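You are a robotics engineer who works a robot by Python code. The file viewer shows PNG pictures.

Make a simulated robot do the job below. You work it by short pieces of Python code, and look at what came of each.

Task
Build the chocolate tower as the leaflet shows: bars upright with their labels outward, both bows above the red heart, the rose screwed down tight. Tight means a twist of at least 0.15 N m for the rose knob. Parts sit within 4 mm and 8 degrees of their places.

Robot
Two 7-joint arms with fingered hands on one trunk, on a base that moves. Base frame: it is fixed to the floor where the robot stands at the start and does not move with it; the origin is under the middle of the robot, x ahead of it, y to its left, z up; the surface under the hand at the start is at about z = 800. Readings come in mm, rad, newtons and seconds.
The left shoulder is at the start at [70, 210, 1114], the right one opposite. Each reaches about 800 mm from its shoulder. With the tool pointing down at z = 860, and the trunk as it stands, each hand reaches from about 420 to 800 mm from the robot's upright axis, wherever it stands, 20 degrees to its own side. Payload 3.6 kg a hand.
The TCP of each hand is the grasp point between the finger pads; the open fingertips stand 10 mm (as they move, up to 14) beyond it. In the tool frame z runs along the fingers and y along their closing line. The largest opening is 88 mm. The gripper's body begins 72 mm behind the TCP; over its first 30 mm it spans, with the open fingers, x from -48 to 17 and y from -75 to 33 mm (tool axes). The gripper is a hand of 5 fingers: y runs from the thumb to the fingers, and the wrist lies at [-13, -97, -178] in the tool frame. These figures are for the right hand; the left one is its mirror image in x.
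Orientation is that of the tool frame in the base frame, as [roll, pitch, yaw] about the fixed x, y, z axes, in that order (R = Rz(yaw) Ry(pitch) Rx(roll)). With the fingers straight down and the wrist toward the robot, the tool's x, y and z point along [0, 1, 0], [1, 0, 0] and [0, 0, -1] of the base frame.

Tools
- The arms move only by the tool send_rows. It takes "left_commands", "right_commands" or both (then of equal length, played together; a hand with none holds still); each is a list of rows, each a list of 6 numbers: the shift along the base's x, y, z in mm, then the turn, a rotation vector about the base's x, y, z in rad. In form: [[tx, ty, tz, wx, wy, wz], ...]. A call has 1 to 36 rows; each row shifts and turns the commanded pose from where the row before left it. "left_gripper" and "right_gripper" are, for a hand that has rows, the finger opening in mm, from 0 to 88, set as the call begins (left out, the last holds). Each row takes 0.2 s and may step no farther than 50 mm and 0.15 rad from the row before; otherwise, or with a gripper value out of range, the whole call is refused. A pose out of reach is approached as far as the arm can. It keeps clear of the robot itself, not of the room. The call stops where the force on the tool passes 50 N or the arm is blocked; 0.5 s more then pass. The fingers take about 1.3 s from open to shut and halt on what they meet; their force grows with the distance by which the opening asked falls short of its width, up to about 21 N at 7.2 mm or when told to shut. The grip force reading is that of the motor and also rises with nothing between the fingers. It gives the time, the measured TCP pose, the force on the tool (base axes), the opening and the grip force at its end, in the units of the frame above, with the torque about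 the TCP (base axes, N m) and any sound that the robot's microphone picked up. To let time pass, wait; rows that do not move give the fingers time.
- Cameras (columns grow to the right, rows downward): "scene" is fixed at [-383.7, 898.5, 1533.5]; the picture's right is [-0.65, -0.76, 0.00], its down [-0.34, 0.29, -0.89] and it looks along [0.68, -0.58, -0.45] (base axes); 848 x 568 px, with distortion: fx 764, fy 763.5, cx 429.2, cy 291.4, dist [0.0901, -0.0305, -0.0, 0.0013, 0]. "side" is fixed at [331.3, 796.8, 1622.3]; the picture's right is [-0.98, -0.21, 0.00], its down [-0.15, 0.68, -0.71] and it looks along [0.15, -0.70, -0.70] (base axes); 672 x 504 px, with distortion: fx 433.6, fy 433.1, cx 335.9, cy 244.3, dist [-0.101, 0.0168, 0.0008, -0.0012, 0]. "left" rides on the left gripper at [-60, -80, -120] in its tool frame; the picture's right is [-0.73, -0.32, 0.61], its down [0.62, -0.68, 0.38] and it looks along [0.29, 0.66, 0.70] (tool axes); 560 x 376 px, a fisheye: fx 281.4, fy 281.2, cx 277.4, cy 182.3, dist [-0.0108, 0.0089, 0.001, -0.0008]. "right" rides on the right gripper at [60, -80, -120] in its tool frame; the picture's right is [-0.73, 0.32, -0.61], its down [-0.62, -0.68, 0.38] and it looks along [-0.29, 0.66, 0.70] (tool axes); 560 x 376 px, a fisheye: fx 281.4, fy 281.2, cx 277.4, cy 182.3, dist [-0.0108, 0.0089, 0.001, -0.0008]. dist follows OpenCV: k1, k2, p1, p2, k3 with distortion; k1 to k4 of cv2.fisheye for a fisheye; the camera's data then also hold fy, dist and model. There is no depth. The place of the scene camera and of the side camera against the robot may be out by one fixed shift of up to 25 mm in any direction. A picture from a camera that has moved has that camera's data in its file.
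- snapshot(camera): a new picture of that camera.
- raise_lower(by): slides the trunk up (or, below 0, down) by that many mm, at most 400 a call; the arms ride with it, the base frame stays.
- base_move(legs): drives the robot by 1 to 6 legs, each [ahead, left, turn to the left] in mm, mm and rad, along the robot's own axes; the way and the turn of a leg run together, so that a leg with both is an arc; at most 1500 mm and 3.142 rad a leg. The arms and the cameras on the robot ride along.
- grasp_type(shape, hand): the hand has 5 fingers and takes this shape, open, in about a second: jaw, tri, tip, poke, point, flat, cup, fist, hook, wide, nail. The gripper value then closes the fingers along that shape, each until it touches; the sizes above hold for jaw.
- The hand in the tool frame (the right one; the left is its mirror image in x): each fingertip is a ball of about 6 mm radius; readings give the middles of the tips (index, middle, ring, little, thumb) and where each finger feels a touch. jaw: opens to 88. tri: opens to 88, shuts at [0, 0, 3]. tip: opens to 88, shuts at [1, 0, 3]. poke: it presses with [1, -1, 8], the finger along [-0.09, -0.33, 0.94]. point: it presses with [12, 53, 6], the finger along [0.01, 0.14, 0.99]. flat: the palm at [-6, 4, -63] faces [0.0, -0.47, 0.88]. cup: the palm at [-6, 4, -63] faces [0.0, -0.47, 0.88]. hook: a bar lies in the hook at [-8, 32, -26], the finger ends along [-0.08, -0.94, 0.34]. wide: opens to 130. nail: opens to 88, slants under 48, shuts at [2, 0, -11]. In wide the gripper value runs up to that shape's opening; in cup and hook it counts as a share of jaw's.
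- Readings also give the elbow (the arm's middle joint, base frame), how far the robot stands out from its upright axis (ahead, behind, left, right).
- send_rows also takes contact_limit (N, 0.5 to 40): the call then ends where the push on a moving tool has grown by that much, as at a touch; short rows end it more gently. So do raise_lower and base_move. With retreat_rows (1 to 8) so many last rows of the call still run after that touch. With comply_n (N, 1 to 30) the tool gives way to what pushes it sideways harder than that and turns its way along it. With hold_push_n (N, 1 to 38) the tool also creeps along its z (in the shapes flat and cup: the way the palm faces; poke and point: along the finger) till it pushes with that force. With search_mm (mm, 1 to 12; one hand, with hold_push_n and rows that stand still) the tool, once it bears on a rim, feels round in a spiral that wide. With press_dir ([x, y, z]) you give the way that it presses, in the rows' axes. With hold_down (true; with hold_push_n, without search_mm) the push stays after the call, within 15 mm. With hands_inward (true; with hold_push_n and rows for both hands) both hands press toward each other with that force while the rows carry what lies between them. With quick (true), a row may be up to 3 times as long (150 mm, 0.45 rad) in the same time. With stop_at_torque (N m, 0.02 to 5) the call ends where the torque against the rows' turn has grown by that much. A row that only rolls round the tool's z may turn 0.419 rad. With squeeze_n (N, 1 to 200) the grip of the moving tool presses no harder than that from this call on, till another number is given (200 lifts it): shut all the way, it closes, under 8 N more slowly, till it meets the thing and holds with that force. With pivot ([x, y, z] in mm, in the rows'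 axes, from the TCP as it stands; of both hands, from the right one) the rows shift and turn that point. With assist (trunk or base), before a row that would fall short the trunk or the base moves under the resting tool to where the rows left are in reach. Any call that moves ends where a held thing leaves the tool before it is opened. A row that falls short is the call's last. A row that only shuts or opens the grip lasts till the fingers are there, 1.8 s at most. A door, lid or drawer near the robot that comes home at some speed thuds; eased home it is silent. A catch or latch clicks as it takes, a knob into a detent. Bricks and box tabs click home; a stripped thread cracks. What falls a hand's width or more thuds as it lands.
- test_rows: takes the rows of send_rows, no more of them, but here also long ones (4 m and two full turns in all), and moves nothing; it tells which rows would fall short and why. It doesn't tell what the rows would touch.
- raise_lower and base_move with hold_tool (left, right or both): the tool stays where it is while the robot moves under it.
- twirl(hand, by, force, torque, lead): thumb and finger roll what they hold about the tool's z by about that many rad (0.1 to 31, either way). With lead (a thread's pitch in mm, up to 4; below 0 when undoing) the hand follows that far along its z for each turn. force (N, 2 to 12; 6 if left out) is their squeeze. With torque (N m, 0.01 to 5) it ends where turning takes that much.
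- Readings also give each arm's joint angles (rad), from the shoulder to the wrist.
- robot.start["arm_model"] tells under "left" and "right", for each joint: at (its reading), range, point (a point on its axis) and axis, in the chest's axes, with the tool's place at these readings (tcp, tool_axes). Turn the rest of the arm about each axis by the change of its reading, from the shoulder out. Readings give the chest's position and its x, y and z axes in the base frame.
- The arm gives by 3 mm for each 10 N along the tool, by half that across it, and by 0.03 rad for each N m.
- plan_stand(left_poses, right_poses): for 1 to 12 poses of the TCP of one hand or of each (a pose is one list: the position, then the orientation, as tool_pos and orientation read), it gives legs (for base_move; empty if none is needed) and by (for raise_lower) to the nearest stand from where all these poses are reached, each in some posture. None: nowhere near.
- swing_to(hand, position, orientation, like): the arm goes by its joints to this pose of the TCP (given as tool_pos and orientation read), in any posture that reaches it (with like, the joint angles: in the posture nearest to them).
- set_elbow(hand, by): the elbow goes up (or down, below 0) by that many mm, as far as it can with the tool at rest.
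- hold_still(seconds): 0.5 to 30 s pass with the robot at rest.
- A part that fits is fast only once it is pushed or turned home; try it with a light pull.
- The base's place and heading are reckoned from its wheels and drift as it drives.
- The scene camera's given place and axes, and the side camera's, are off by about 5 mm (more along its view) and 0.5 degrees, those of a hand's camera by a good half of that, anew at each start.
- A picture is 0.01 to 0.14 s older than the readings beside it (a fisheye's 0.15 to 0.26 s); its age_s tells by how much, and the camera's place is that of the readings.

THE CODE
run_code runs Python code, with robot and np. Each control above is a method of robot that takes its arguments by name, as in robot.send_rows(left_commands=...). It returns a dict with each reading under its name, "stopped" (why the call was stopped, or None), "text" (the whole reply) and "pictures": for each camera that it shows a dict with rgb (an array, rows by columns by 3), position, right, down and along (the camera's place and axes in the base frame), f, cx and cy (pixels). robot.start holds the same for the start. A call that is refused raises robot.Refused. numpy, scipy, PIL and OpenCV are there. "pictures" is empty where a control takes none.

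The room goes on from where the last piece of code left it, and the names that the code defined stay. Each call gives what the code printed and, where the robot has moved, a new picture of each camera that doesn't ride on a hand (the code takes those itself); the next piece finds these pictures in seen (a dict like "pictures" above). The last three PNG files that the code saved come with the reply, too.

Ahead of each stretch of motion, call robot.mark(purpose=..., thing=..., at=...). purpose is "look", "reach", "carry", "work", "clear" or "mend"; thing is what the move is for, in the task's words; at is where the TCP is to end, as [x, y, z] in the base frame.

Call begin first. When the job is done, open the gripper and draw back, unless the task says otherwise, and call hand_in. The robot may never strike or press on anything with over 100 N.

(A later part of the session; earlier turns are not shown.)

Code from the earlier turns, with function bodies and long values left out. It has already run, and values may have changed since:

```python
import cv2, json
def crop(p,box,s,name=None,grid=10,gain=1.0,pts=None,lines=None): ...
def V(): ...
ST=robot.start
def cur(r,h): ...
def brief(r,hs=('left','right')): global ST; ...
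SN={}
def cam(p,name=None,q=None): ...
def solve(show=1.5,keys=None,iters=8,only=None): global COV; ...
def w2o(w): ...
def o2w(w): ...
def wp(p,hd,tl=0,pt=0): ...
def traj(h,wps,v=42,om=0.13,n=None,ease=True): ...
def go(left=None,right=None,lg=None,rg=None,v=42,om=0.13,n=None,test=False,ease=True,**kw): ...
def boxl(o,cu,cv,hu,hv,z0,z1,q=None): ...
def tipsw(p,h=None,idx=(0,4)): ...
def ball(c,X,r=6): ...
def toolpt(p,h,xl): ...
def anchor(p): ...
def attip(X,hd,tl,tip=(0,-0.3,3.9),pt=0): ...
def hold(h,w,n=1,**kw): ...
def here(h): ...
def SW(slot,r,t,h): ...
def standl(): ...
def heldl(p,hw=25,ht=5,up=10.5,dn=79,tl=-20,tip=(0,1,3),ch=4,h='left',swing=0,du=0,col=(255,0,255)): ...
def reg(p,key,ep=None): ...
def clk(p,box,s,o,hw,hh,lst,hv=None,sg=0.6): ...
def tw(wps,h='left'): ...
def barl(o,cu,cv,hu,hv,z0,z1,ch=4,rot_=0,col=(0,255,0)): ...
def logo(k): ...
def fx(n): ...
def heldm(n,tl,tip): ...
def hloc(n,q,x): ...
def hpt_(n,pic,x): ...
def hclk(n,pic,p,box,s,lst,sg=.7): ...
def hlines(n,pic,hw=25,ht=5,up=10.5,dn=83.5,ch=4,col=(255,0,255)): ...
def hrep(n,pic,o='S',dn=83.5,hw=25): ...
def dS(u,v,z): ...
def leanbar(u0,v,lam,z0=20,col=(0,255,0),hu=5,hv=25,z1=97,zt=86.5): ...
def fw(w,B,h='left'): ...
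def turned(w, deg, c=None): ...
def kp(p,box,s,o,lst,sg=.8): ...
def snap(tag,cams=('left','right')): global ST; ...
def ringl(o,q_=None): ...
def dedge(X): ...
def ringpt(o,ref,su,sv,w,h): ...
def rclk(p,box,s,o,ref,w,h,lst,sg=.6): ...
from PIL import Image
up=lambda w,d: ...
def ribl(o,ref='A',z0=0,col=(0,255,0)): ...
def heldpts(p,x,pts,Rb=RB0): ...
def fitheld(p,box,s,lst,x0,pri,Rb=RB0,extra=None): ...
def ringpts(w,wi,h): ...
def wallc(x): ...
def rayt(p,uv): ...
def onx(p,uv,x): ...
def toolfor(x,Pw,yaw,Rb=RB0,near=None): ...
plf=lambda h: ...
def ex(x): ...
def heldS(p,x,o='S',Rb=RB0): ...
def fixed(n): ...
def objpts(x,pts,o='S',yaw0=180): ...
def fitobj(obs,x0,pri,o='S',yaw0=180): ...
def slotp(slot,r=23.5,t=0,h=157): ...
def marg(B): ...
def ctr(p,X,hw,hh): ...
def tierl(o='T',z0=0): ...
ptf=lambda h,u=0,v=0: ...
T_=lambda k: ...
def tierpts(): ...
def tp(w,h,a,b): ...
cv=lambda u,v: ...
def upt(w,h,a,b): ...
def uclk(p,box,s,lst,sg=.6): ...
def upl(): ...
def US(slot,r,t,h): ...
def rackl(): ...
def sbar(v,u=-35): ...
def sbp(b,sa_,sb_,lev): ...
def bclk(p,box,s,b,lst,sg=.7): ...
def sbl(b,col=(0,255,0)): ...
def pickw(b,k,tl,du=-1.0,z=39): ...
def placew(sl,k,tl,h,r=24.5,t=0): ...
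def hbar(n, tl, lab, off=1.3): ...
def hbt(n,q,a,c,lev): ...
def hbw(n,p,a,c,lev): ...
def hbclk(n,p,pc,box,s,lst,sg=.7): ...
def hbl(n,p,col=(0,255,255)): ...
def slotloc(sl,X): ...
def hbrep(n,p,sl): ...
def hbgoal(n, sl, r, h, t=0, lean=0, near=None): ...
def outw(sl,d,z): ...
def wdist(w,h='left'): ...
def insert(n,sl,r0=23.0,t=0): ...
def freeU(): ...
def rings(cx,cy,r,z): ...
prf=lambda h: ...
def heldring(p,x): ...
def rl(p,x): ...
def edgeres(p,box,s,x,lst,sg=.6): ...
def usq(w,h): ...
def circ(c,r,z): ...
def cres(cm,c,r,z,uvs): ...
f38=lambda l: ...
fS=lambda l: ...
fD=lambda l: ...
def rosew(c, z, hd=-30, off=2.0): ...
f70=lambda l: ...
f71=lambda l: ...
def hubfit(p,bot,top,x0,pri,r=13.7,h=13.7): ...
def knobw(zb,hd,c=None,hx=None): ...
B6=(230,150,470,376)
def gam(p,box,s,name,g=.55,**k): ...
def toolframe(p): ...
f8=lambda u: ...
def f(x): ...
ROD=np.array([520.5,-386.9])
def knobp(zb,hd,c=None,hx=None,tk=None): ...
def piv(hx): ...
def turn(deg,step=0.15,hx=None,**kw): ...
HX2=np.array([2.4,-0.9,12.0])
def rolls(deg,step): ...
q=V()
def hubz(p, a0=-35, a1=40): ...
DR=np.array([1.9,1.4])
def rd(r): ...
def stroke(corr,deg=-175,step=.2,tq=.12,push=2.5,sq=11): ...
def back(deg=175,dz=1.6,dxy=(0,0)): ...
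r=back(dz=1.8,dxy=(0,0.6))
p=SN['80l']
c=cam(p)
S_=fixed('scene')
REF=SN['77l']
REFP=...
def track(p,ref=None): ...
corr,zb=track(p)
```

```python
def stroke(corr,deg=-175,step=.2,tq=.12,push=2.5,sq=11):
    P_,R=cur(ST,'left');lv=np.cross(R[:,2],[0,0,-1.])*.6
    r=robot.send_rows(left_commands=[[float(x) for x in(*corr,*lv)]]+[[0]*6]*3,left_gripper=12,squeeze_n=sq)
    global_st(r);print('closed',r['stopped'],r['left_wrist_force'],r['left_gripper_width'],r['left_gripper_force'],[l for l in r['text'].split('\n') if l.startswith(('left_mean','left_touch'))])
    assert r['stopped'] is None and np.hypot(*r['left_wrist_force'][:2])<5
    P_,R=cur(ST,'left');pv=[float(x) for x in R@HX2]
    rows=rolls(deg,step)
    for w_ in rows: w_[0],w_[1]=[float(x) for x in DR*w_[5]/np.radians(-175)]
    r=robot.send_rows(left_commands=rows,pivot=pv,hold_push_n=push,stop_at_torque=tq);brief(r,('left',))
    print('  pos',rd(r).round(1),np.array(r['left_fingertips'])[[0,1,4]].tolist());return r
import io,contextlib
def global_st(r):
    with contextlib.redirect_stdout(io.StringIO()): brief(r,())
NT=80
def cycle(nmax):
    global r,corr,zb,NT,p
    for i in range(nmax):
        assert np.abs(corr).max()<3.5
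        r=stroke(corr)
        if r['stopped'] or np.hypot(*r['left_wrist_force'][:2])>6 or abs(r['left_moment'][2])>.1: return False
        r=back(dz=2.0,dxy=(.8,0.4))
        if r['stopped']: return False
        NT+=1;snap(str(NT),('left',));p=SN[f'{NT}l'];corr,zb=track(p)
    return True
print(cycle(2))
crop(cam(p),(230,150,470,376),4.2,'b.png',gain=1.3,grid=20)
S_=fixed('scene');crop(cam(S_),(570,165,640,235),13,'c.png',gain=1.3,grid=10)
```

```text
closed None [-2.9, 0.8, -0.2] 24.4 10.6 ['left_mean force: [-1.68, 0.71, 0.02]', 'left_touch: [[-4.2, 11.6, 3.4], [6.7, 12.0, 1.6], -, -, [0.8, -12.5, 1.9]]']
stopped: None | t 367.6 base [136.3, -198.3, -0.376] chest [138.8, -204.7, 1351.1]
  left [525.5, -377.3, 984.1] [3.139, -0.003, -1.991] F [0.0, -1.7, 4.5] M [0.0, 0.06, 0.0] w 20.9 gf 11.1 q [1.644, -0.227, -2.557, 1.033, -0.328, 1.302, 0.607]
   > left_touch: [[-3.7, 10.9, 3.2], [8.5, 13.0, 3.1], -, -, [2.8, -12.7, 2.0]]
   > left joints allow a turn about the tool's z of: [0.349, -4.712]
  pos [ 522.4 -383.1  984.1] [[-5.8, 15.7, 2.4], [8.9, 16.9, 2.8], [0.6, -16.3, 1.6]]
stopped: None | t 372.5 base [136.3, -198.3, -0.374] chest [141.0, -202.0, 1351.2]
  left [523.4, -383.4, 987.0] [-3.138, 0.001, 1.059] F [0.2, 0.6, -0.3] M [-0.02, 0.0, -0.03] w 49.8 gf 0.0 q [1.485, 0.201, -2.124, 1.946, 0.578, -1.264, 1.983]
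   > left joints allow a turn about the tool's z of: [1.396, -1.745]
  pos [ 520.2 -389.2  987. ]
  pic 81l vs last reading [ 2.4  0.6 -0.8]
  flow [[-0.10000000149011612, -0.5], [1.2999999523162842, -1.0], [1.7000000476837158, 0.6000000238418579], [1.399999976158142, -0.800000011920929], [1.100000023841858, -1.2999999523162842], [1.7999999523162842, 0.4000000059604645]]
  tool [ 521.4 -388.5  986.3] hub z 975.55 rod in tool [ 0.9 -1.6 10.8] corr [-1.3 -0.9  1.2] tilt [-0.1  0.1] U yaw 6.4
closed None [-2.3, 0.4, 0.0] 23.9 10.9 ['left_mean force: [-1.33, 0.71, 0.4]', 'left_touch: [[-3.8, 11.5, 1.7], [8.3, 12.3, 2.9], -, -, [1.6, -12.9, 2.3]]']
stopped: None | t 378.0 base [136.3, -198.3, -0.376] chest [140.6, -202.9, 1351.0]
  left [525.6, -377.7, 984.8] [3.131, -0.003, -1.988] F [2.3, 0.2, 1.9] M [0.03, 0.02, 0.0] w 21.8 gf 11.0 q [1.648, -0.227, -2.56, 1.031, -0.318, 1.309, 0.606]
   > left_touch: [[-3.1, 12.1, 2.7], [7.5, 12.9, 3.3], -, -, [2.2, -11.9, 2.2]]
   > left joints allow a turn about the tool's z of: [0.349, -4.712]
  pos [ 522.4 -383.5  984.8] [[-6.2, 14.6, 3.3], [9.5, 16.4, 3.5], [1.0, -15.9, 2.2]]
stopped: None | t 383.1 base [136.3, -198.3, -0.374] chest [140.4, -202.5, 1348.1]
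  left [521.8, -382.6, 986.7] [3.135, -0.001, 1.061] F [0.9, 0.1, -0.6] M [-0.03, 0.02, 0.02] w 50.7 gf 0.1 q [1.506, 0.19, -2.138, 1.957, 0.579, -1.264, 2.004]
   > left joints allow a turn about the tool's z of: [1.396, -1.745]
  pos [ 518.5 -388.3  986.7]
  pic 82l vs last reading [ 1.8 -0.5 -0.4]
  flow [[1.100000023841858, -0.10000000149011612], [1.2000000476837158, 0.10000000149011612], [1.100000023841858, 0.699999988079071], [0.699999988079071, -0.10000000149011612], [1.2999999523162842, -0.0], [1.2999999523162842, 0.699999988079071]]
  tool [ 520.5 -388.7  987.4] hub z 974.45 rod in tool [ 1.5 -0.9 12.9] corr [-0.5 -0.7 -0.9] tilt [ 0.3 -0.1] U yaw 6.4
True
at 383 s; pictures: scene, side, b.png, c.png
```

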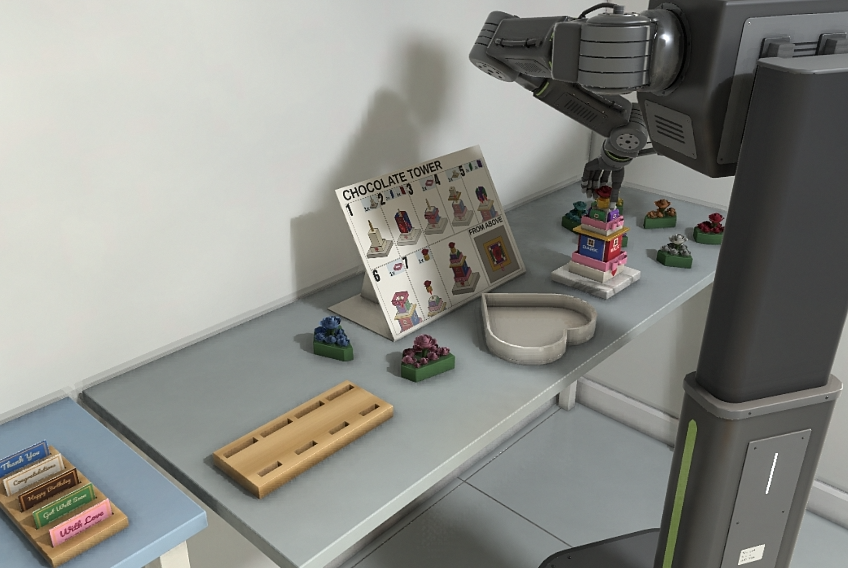

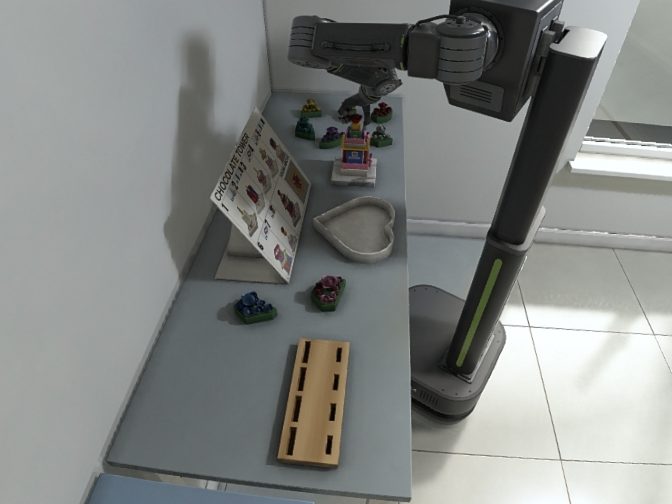

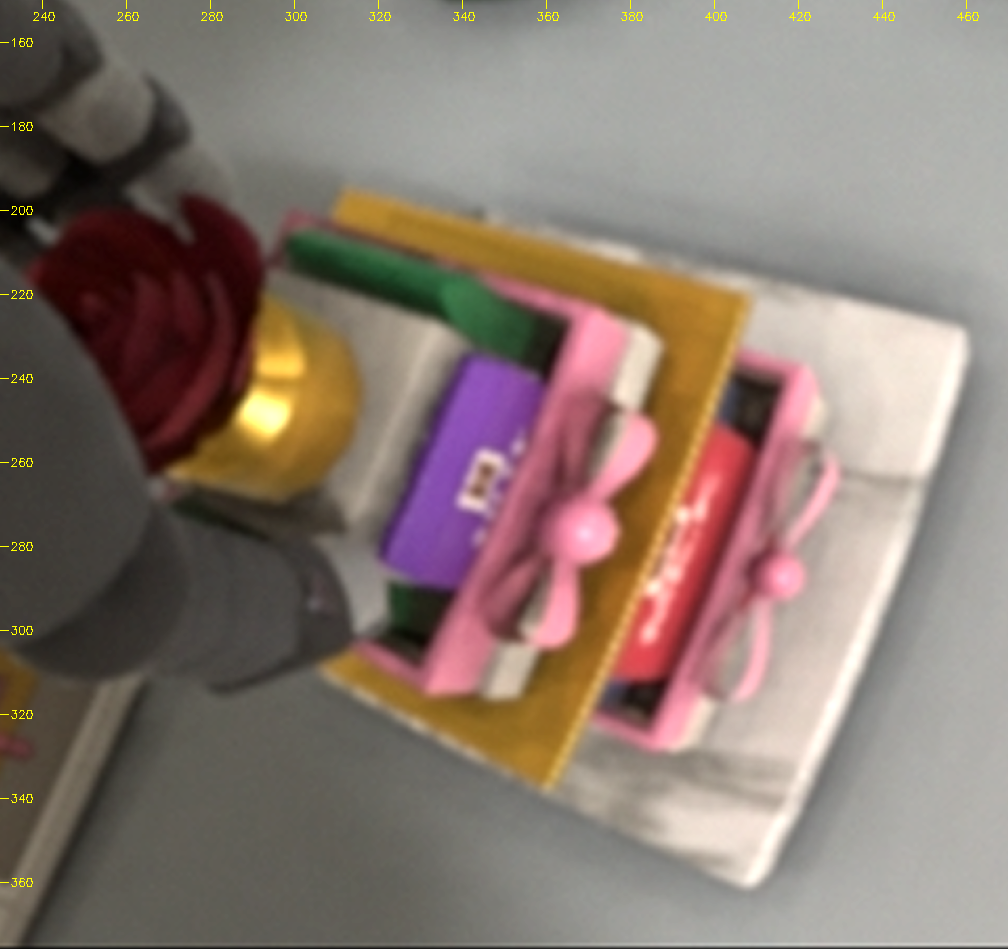

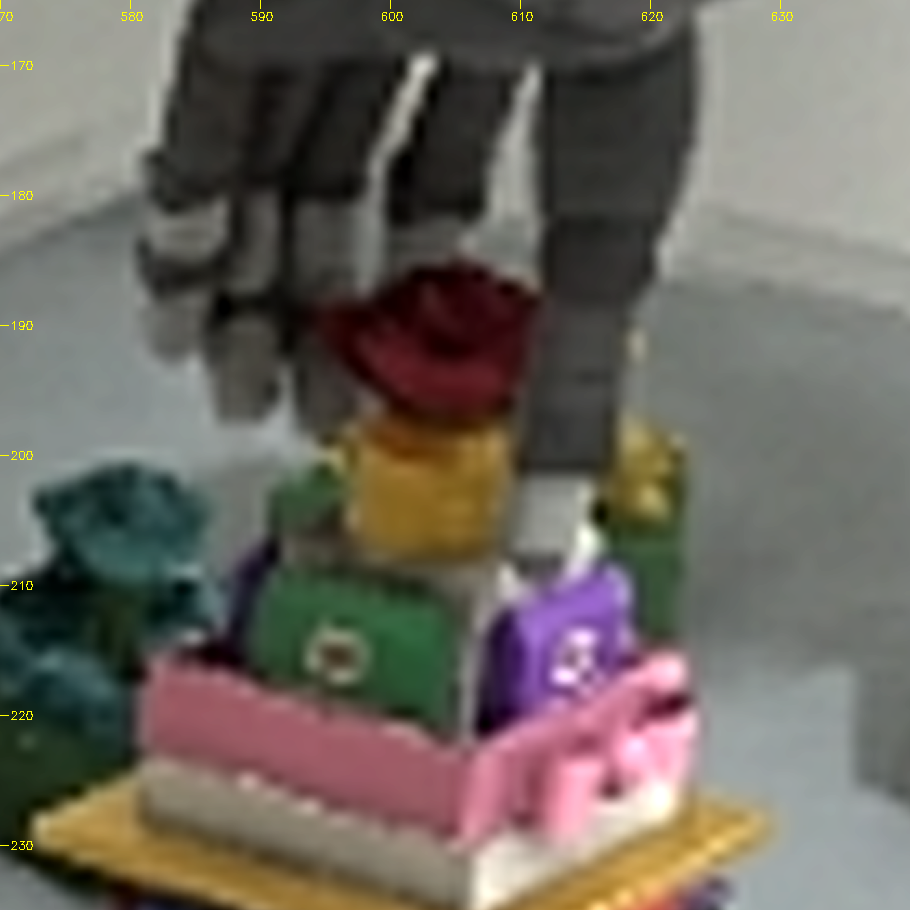

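```python
def stroke(corr,deg=-175,step=.17,tq=.11,sq=11):
    P_,R=cur(ST,'left');lv=np.cross(R[:,2],[0,0,-1.])*.4
    r=robot.send_rows(left_commands=[[float(x) for x in(*corr,*lv)]]+[[0]*6]*3,left_gripper=12,squeeze_n=sq)
    global_st(r);print('closed',r['stopped'],r['left_wrist_force'],r['left_gripper_width'],r['left_gripper_force'],[l for l in r['text'].split('\n') if l.startswith(('left_mean','left_touch'))])
    assert r['stopped'] is None and np.hypot(*r['left_wrist_force'][:2])<5
    P_,R=cur(ST,'left');pv=[float(x) for x in R@HX2]
    rows=rolls(deg,step)
    for w_ in rows: w_[0],w_[1],w_[2]=[float(x) for x in np.r_[DR,-.9]*w_[5]/np.radians(-175)]
    r=robot.send_rows(left_commands=rows,pivot=pv,stop_at_torque=tq);brief(r,('left',))
    print('  pos',rd(r).round(1),np.array(r['left_fingertips'])[[0,1,4]].tolist());return r
def cycle(nmax):
    global r,corr,zb,NT,p
    for i in range(nmax):
        assert np.abs(corr).max()<3.5
        corr=corr+np.array([-.3,.2,max(0,986.4-(zb+12))])
        r=stroke(corr)
        if r['stopped'] or np.hypot(*r['left_wrist_force'][:2])>6 or abs(r['left_moment'][2])>.1 or abs(r['left_wrist_force'][2])>6: return False
        r=back(dz=.6,dxy=(.2,0.0))
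        if r['stopped']: return False
        NT+=1;snap(str(NT),('left',));p=SN[f'{NT}l'];corr,zb=track(p)
    return True
ok=cycle(2);print(ok)
if not ok: NT+=1;snap(str(NT),('left',));p=SN[f'{NT}l']
crop(cam(p),(230,150,470,376),4.2,'b.png',gain=1.3,grid=20)
S_=fixed('scene');crop(cam(S_),(570,165,640,235),13,'c.png',gain=1.3,grid=10)
```

```text
closed None [0.3, 0.7, -0.4] 20.9 10.8 ['left_mean force: [-0.31, 0.22, 0.26]', 'left_touch: [[-3.8, 11.9, 3.1], [6.6, 12.9, 3.0], -, -, [1.3, -13.1, 1.6]]']
stopped: None | t 389.2 base [136.3, -198.2, -0.374] chest [141.7, -202.6, 1352.5]
  left [524.3, -377.5, 985.2] [3.136, -0.002, -1.994] F [2.2, 0.3, -0.4] M [0.0, 0.04, 0.03] w 19.6 gf 10.9 q [1.506, -0.084, -2.213, 1.037, -0.73, 1.41, 0.794]
   > left_touch: [[-2.8, 10.4, 3.2], [7.8, 11.7, 2.7], -, -, [1.9, -13.1, 1.6]]
   > left joints allow a turn about the tool's z of: [0.349, -4.712]
  pos [ 521.1 -383.2  985.2] [[-4.9, 13.9, 2.6], [9.1, 15.9, 2.9], [-0.3, -17.2, 1.4]]
stopped: None | t 394.5 base [136.3, -198.3, -0.374] chest [139.1, -202.0, 1353.6]
  left [522.0, -382.5, 986.5] [3.14, -0.003, 1.059] F [-0.3, -0.6, -0.4] M [-0.03, -0.02, 0.0] w 51.0 gf 0.0 q [1.499, 0.18, -2.149, 1.941, 0.579, -1.257, 2.009]
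   > left joints allow a turn about the tool's z of: [3.316, -1.745]
  pos [ 518.7 -388.2  986.5]
  pic 83l vs last reading [ 0.6 -0.6 -0.1]
  flow [[-1.0, -0.30000001192092896], [-0.699999988079071, -0.800000011920929], [-0.20000000298023224, -0.0], [-1.5, 0.20000000298023224], [0.30000001192092896, -1.0], [0.5, 0.10000000149011612]]
  tool [ 519.4 -389.3  987. ] hub z 974.4 rod in tool [ 2.5 -0.3 12.6] corr [ 0.6 -0.2 -0.6] tilt [0.2 0.2] U yaw 6.4
closed None [-1.3, 0.3, 0.8] 21.0 10.8 ['left_mean force: [-0.54, 0.46, 0.02]', 'left_touch: [[-3.8, 12.1, 2.9], [7.4, 11.0, 3.2], -, -, [0.7, -13.3, 2.5]]']
stopped: stopped in row 11 (left hand): the torque grew by the amount asked; the commanded pose is now the measured one | t 398.6 base [136.3, -198.3, -0.376] chest [139.3, -202.8, 1349.6]
  left [522.5, -381.3, 984.6] [3.132, -0.005, -0.389] F [0.6, -1.4, -0.1] M [-0.02, 0.02, 0.17] w 19.2 gf 11.1 q [1.799, 0.14, -2.538, 1.724, 0.297, 0.126, 1.274]
   > left_touch: [[-3.6, 12.9, 3.1], [8.0, 11.6, 4.2], -, -, [-1.6, -13.1, 2.1]]
   > left joints allow a turn about the tool's z of: [1.92, -3.142]
   > stopped in row 11 (left hand): the torque grew by the amount asked; the commanded pose is now the measured one
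  pos [ 519.2 -387.   984.6] [[-5.0, 16.2, 3.1], [9.5, 14.4, 5.2], [-2.1, -16.8, 2.4]]
False
  pic 84l vs last reading [-0.8 -0.7  1. ]
at 399 s; pictures: scene, side, b.png, c.png
```

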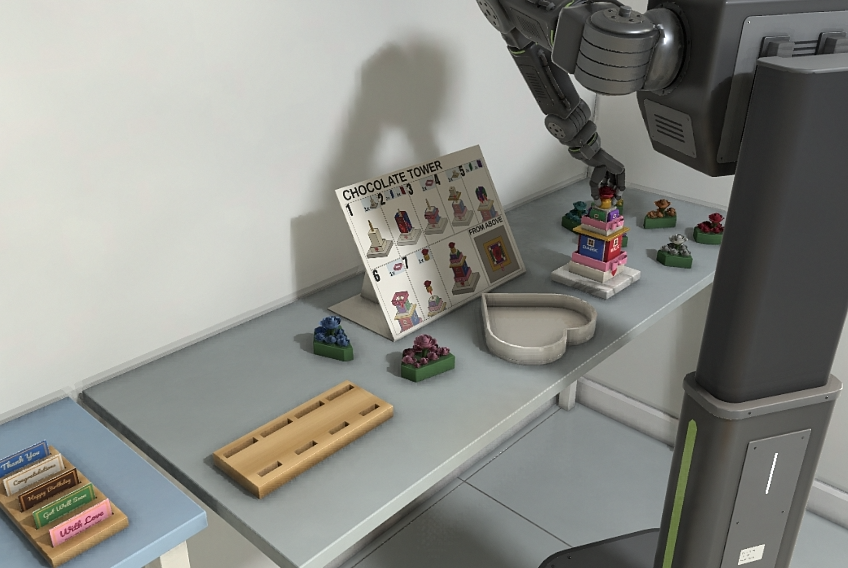

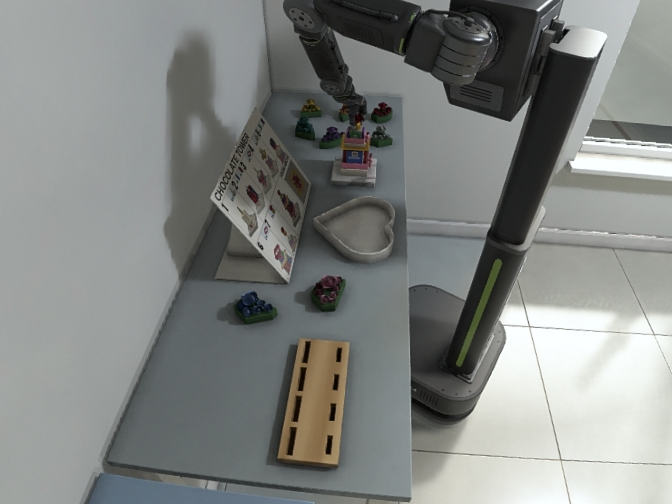

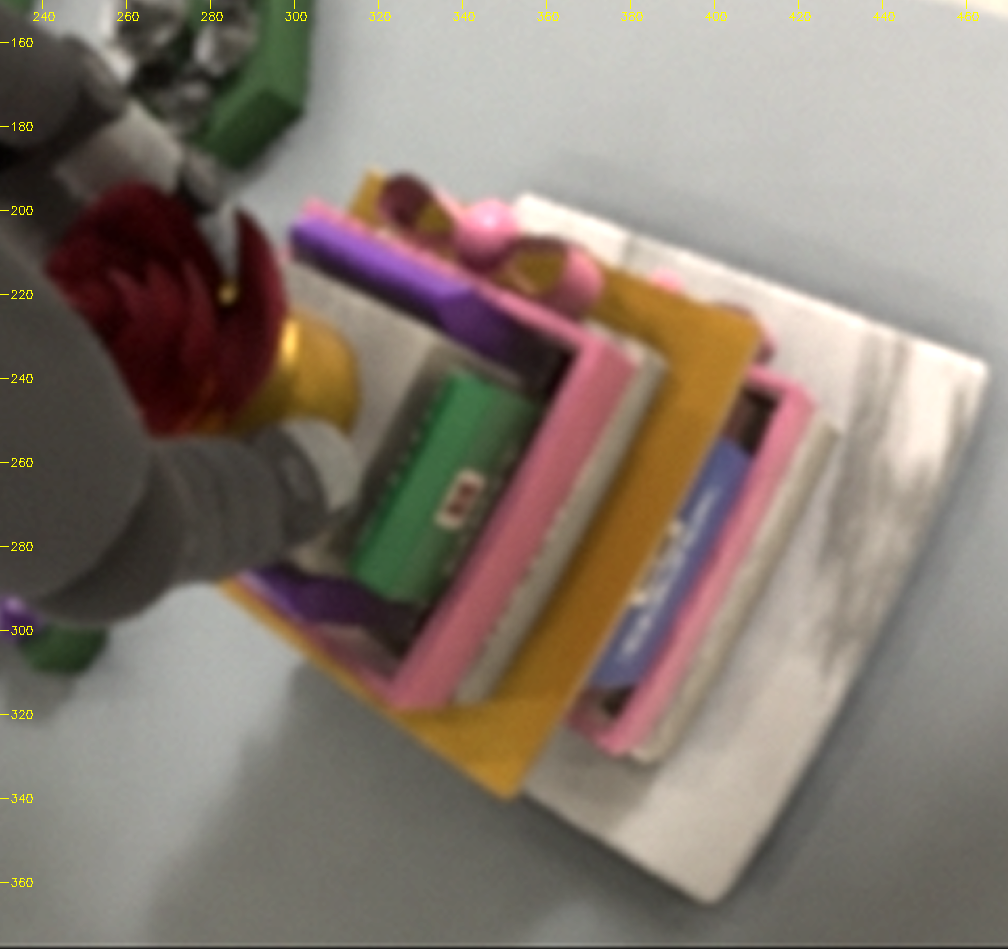

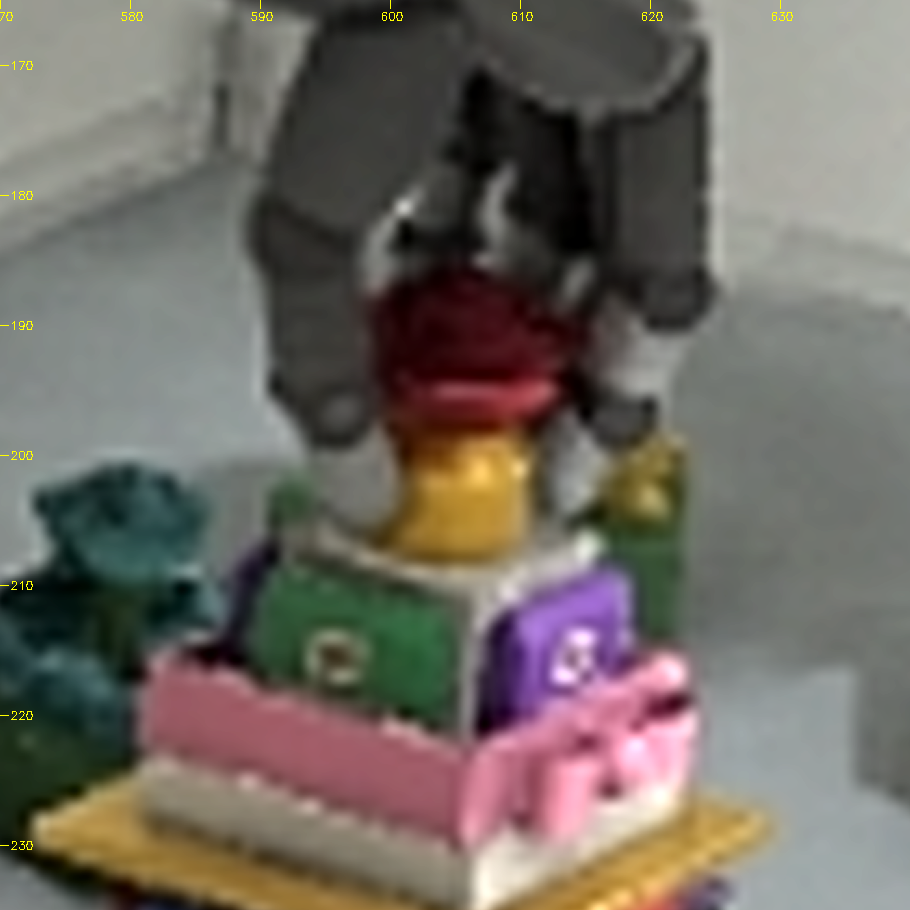

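```python
r=robot.hold_still(seconds=0.6);global_st(r)
print([l for l in r['text'].split('\n') if l.startswith(('left_m','left_w','left_t','left_g','left_o')) or 'sound' in l])
s_=robot.snapshot(camera='left');print(s_.keys(), s_['text'][:400])
```

```text
['left_tool_pos: [522.4, -381.5, 984.6]', 'left_orientation: [3.134, -0.002, -0.386]', 'left_wrist_force: [-0.4, 0.1, -0.8]', 'left_mean force: [0.17, -0.45, 0.03]', 'left_moment: [-0.06, 0.0, 0.23]', 'left_gripper_width: 18.3', 'left_gripper_force: 10.7', 'left_touch: [[-3.3, 13.0, 4.3], [7.8, 12.0, 4.2], -, -, [-2.3, -13.5, 2.3]]']
dict_keys(['stopped', 'text', 'taken', 'pictures']) taken
at 399 s; pictures: scene, side
```

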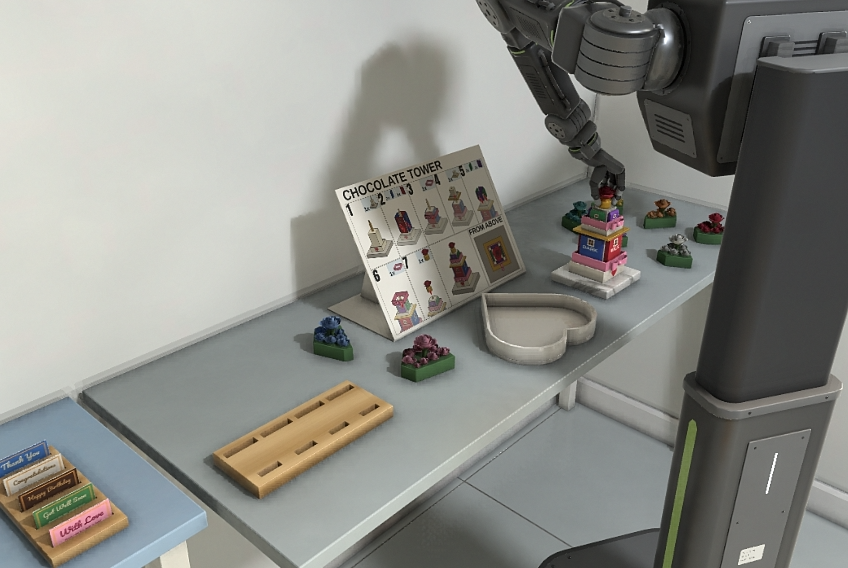

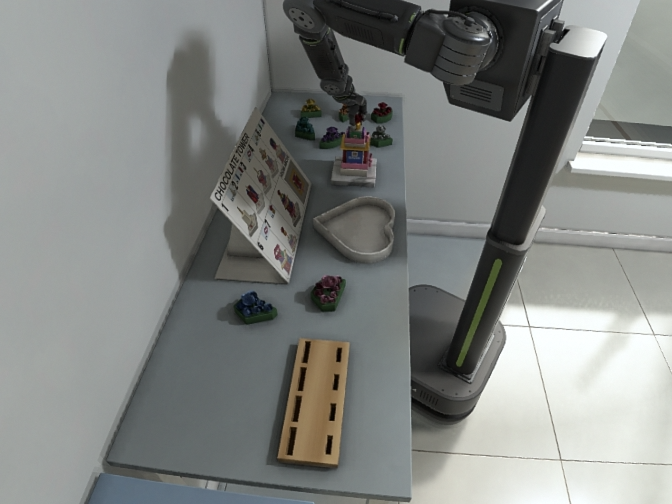

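```python
P_,R=cur(ST,'left');pv=[float(x) for x in R@HX2]
r=robot.send_rows(left_commands=[[0]*6]+[[0,0,0,0,0,-0.02]]*4+[[0]*6]*2,pivot=pv,left_gripper=8,squeeze_n=14);brief(r,('left',))
ms=[r['left_moment'][2]]
for i in range(2):
    r=robot.hold_still(seconds=0.5);global_st(r);ms.append(r['left_moment'][2])
print(ms,np.mean(ms),[l for l in r['text'].split('\n') if l.startswith(('left_m','left_t','left_g','left_o','left_f')) or 'sound' in l])
NT+=1;snap(str(NT),('left','right'));p=SN[f'{NT}l']
a_=crop(cam(SN['84l']),(230,150,470,376),3,None,gain=1.3,grid=20);b_=crop(cam(p),(230,150,470,376),3,None,gain=1.3,grid=20)
Image.fromarray(np.hstack([a_,b_])).save('a.png')
S_=fixed('scene');crop(cam(S_),(545,170,655,305),7,'c.png',gain=1.2,grid=20,lines=upl()[:1]+standl()[-1:])
```

```text
stopped: None | t 400.7 base [136.3, -198.2, -0.374] chest [138.7, -201.8, 1350.0]
  left [520.2, -380.5, 985.4] [3.13, -0.001, -0.474] F [-3.9, 0.9, 0.4] M [-0.06, 0.04, 0.15] w 18.5 gf 14.1 q [1.799, 0.124, -2.55, 1.688, 0.269, 0.209, 1.248]
   > left_mean force: [-2.84, 0.77, -0.03]
   > left_touch: [[-4.0, 11.6, 2.9], [8.1, 12.2, 4.4], -, -, [-1.2, -12.7, 2.0]]
   > right_mean force: [0.15, 0.07, 0.46]
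   > left joints allow a turn about the tool's z of: [1.92, -3.142]
[0.15, 0.15, 0.16] 0.15333333333333332 ['left_tool_pos: [520.3, -380.5, 985.3]', 'left_orientation: [3.13, -0.002, -0.475]', 'left_mean force: [-3.76, 0.97, 0.22]', 'left_moment: [-0.05, 0.0, 0.16]', 'left_gripper_width: 18.5', 'left_gripper_force: 14.1', 'left_fingertips: [[-5.9, 13.6, 2.0], [8.8, 15.6, 4.3], [22.5, 8.7, -0.5], [36.1, 10.0, -9.5], [-0.5, -16.6, 2.0]]', 'left_touch: [[-3.9, 12.4, 3.6], [8.1, 11.8, 3.7], -, -, [-0.7, -13.2, 2.4]]']
  pic 85l vs last reading [1.1 0.6 0.7]
  pic 85r vs last reading [-0.4 -0.7 -0. ]
at 402 s; pictures: scene, side, a.png, c.png
```

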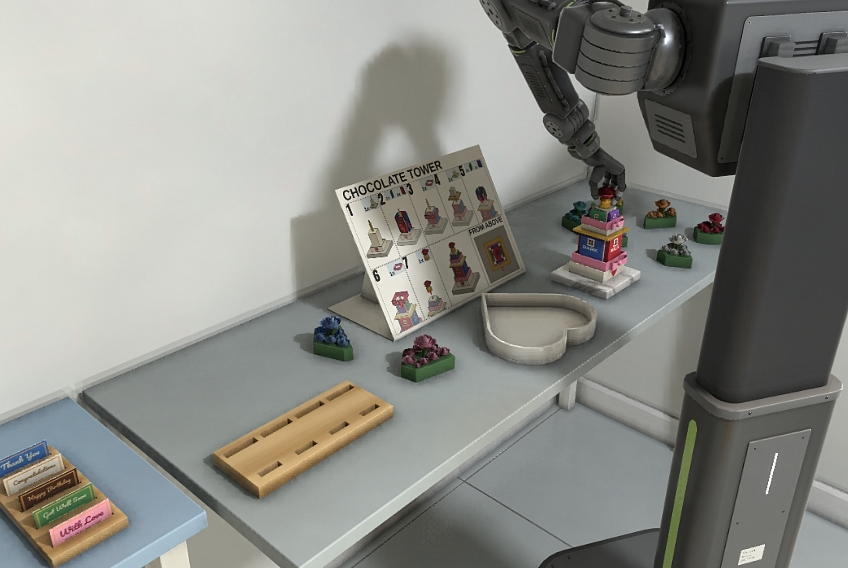

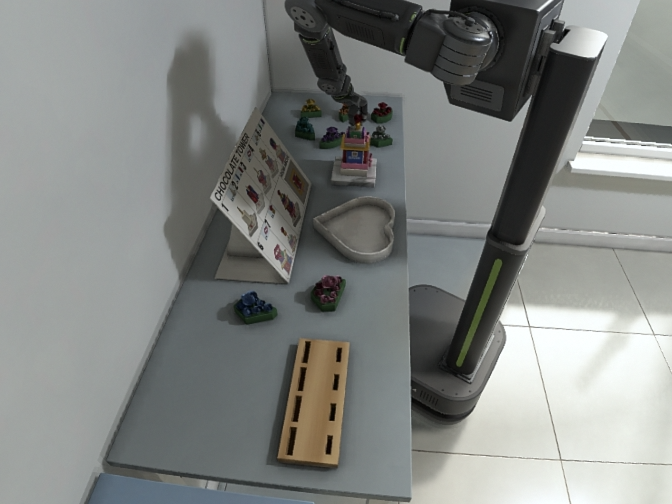

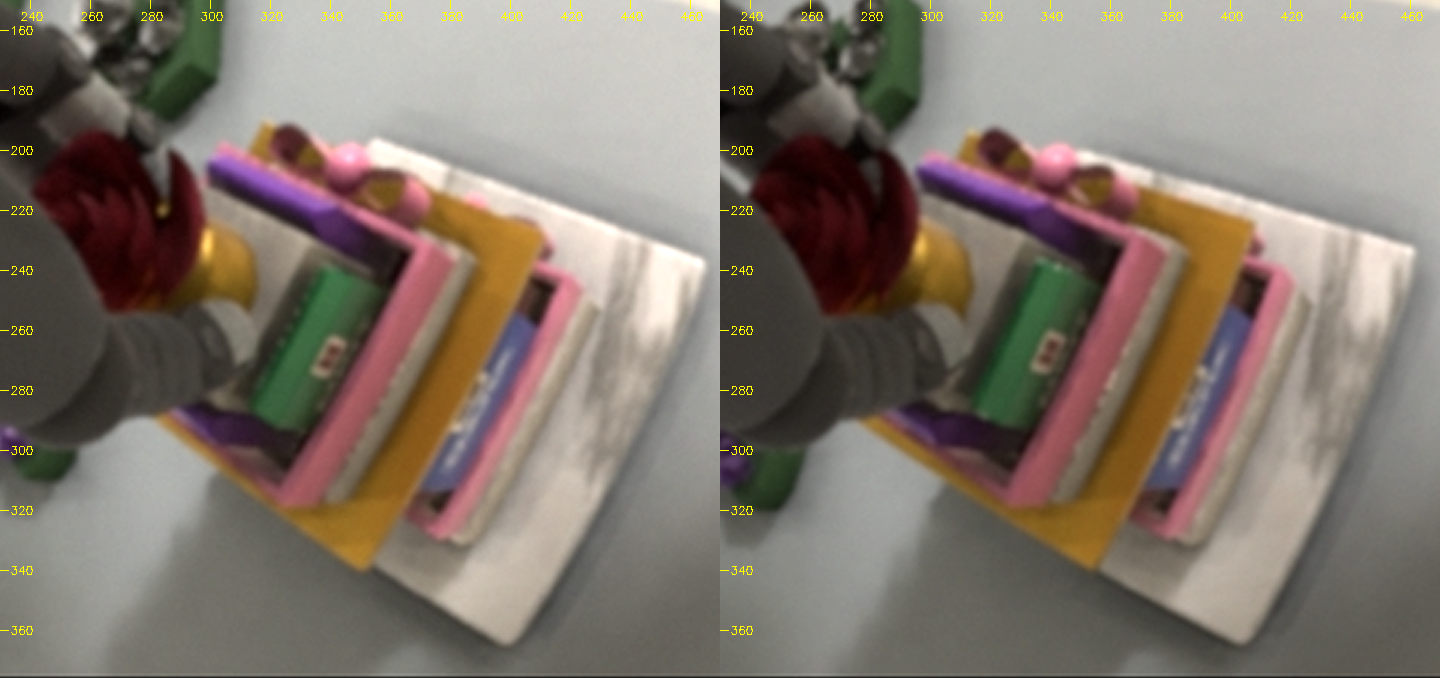

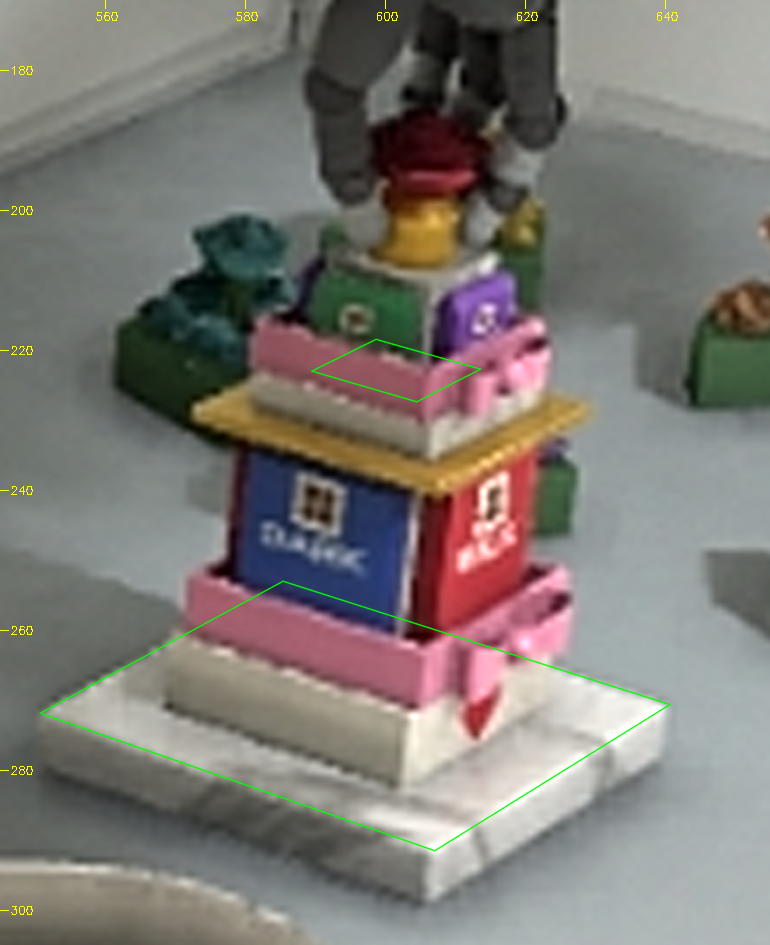

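```python
def flow(pa,pb,pts,win=15):
    g0=cv2.cvtColor(np.asarray(pa['rgb']).astype(np.uint8),cv2.COLOR_RGB2GRAY);g1=cv2.cvtColor(np.asarray(pb['rgb']).astype(np.uint8),cv2.COLOR_RGB2GRAY)
    P0=np.array(pts,np.float32);P1,_,_=cv2.calcOpticalFlowPyrLK(g0,g1,P0[:,None],None,winSize=(win,win),maxLevel=1,criteria=(3,50,.001));return (P1[:,0]-P0).astype(float).round(2).tolist()
pts=[(63,63),(113,113),(164,74),(94,19),(164,30),(128,47),(150,189),(210,131),(245,220)]
print('right cam 73->85 (plinth x3, tier x3, bouquets x3)',flow(SN['73r'],SN['85r'],pts))
a_=crop(cam(SN['73r']),(50,0,180,125),5.5,None,gain=1.2,grid=20);b_=crop(cam(SN['85r']),(50,0,180,125),5.5,None,gain=1.2,grid=20)
Image.fromarray(np.hstack([a_,b_])).save('a.png')
a_=gam(SN['84l'],(235,180,325,275),8,None);b_=gam(SN['85l'],(235,180,325,275),8,None)
Image.fromarray(np.hstack([a_,b_])).save('b.png')
gam(SN['83l'],(235,180,325,275),8,'c.png')
```

```text
right cam 73->85 (plinth x3, tier x3, bouquets x3) [[0.15, -0.09], [0.35, 0.08], [0.13, 0.25], [0.59, -0.19], [0.2, 0.63], [-0.03, 0.18], [0.36, 0.06], [0.32, 0.1], [0.01, 0.06]]
at 402 s; pictures: a.png, b.png, c.png
```

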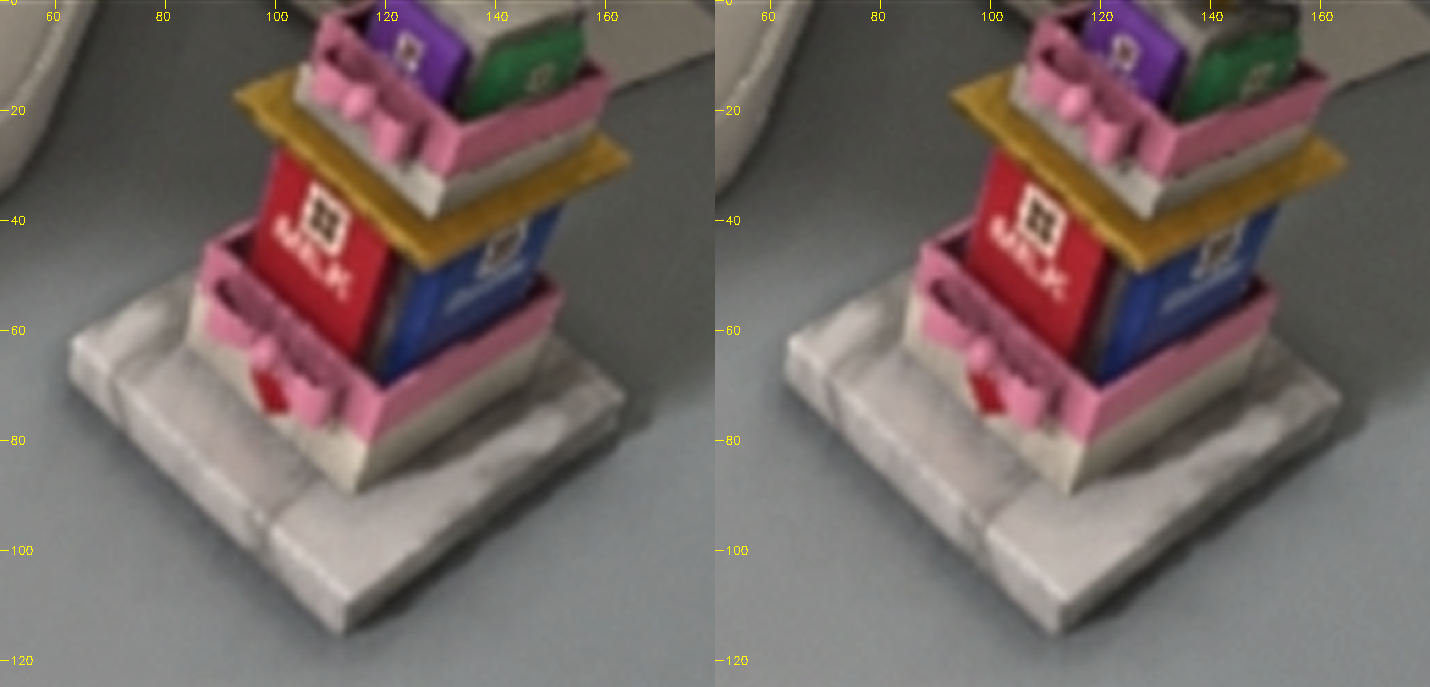

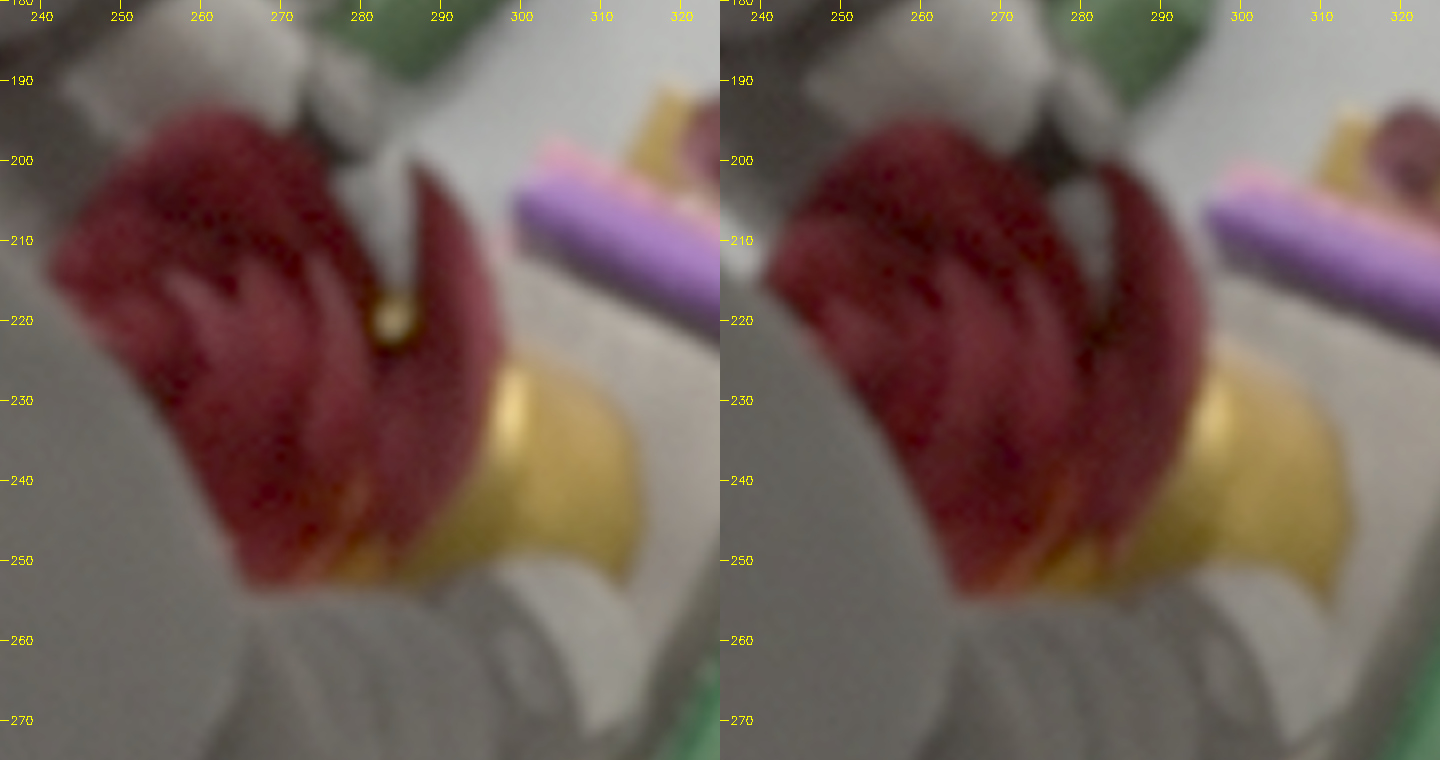

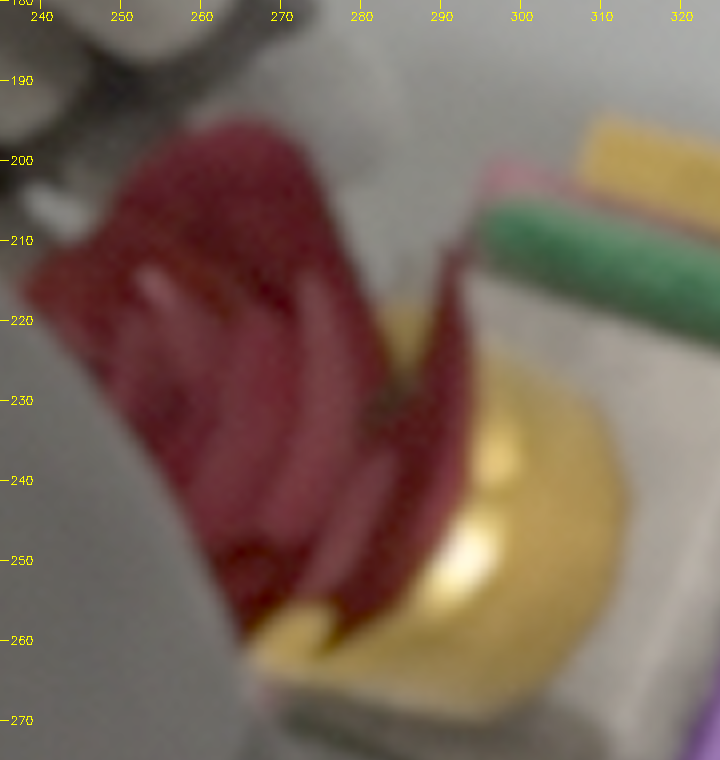

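```python
P_,R=cur(ST,'left');pv=[float(x) for x in R@HX2]
r=robot.send_rows(left_commands=[[-1.2,.3,0,0,0,0]]+[[0]*6]+[[0,0,0,0,0,-0.025]]*8+[[0]*6]*2,pivot=pv,left_gripper=0,squeeze_n=22,stop_at_torque=0.09);brief(r,('left',))
ms=[r['left_moment'][2]]
for i in range(2):
    r=robot.hold_still(seconds=0.5);global_st(r);ms.append(r['left_moment'][2])
print(ms,np.mean(ms),[l for l in r['text'].split('\n') if l.startswith(('left_m','left_t','left_g','left_o','left_f')) or 'sound' in l])
NT+=1;snap(str(NT),('left','right'));p=SN[f'{NT}l']
print('right cam',flow(SN['73r'],SN[f'{NT}r'],pts))
a_=gam(SN['85l'],(235,180,325,275),8,None);b_=gam(p,(235,180,325,275),8,None)
Image.fromarray(np.hstack([a_,b_])).save('b.png')
crop(cam(p),(230,150,470,376),4.2,'a.png',gain=1.3,grid=20)
```

```text
stopped: stopped in row 9 (left hand): the torque grew by the amount asked; the commanded pose is now the measured one | t 404.2 base [136.3, -198.3, -0.374] chest [139.9, -200.7, 1350.9]
  left [520.3, -378.1, 984.5] [3.125, -0.007, -0.614] F [-0.7, 3.5, -0.6] M [-0.11, 0.03, 0.26] w 16.5 gf 20.9 q [1.787, 0.11, -2.546, 1.634, 0.157, 0.323, 1.248]
   > left_touch: [[-2.3, 11.2, 2.5], [8.0, 12.0, 5.1], -, -, [-1.1, -12.5, 2.4]]
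   > left joints allow a turn about the tool's z of: [1.92, -3.316]
   > stopped in row 9 (left hand): the torque grew by the amount asked; the commanded pose is now the measured one
[0.26, 0.25, 0.24] 0.25 ['left_tool_pos: [519.8, -377.9, 984.4]', 'left_orientation: [3.125, -0.005, -0.614]', 'left_mean force: [-1.05, 4.02, 0.25]', 'left_moment: [-0.11, 0.01, 0.24]', 'left_gripper_width: 16.5', 'left_gripper_force: 20.6', 'left_fingertips: [[-4.8, 12.3, 3.4], [9.6, 14.6, 4.3], [23.0, 7.6, -0.1], [35.3, 8.7, -9.5], [-0.6, -16.3, 2.1]]', 'left_touch: [[-4.0, 8.7, 3.4], [8.1, 12.8, 3.8], -, -, [-0.5, -13.3, 1.3]]']
  pic 86l vs last reading [ 0.4 -2.2  0. ]
  pic 86r vs last reading [-0.4 -0.8 -0. ]
right cam [[0.15, 0.0], [0.28, 0.25], [0.06, 0.39], [0.65, -0.12], [0.16, 0.39], [0.2, 0.26], [0.24, 0.38], [0.21, 0.18], [0.16, 0.1]]
at 405 s; pictures: scene, side, b.png, a.png
```

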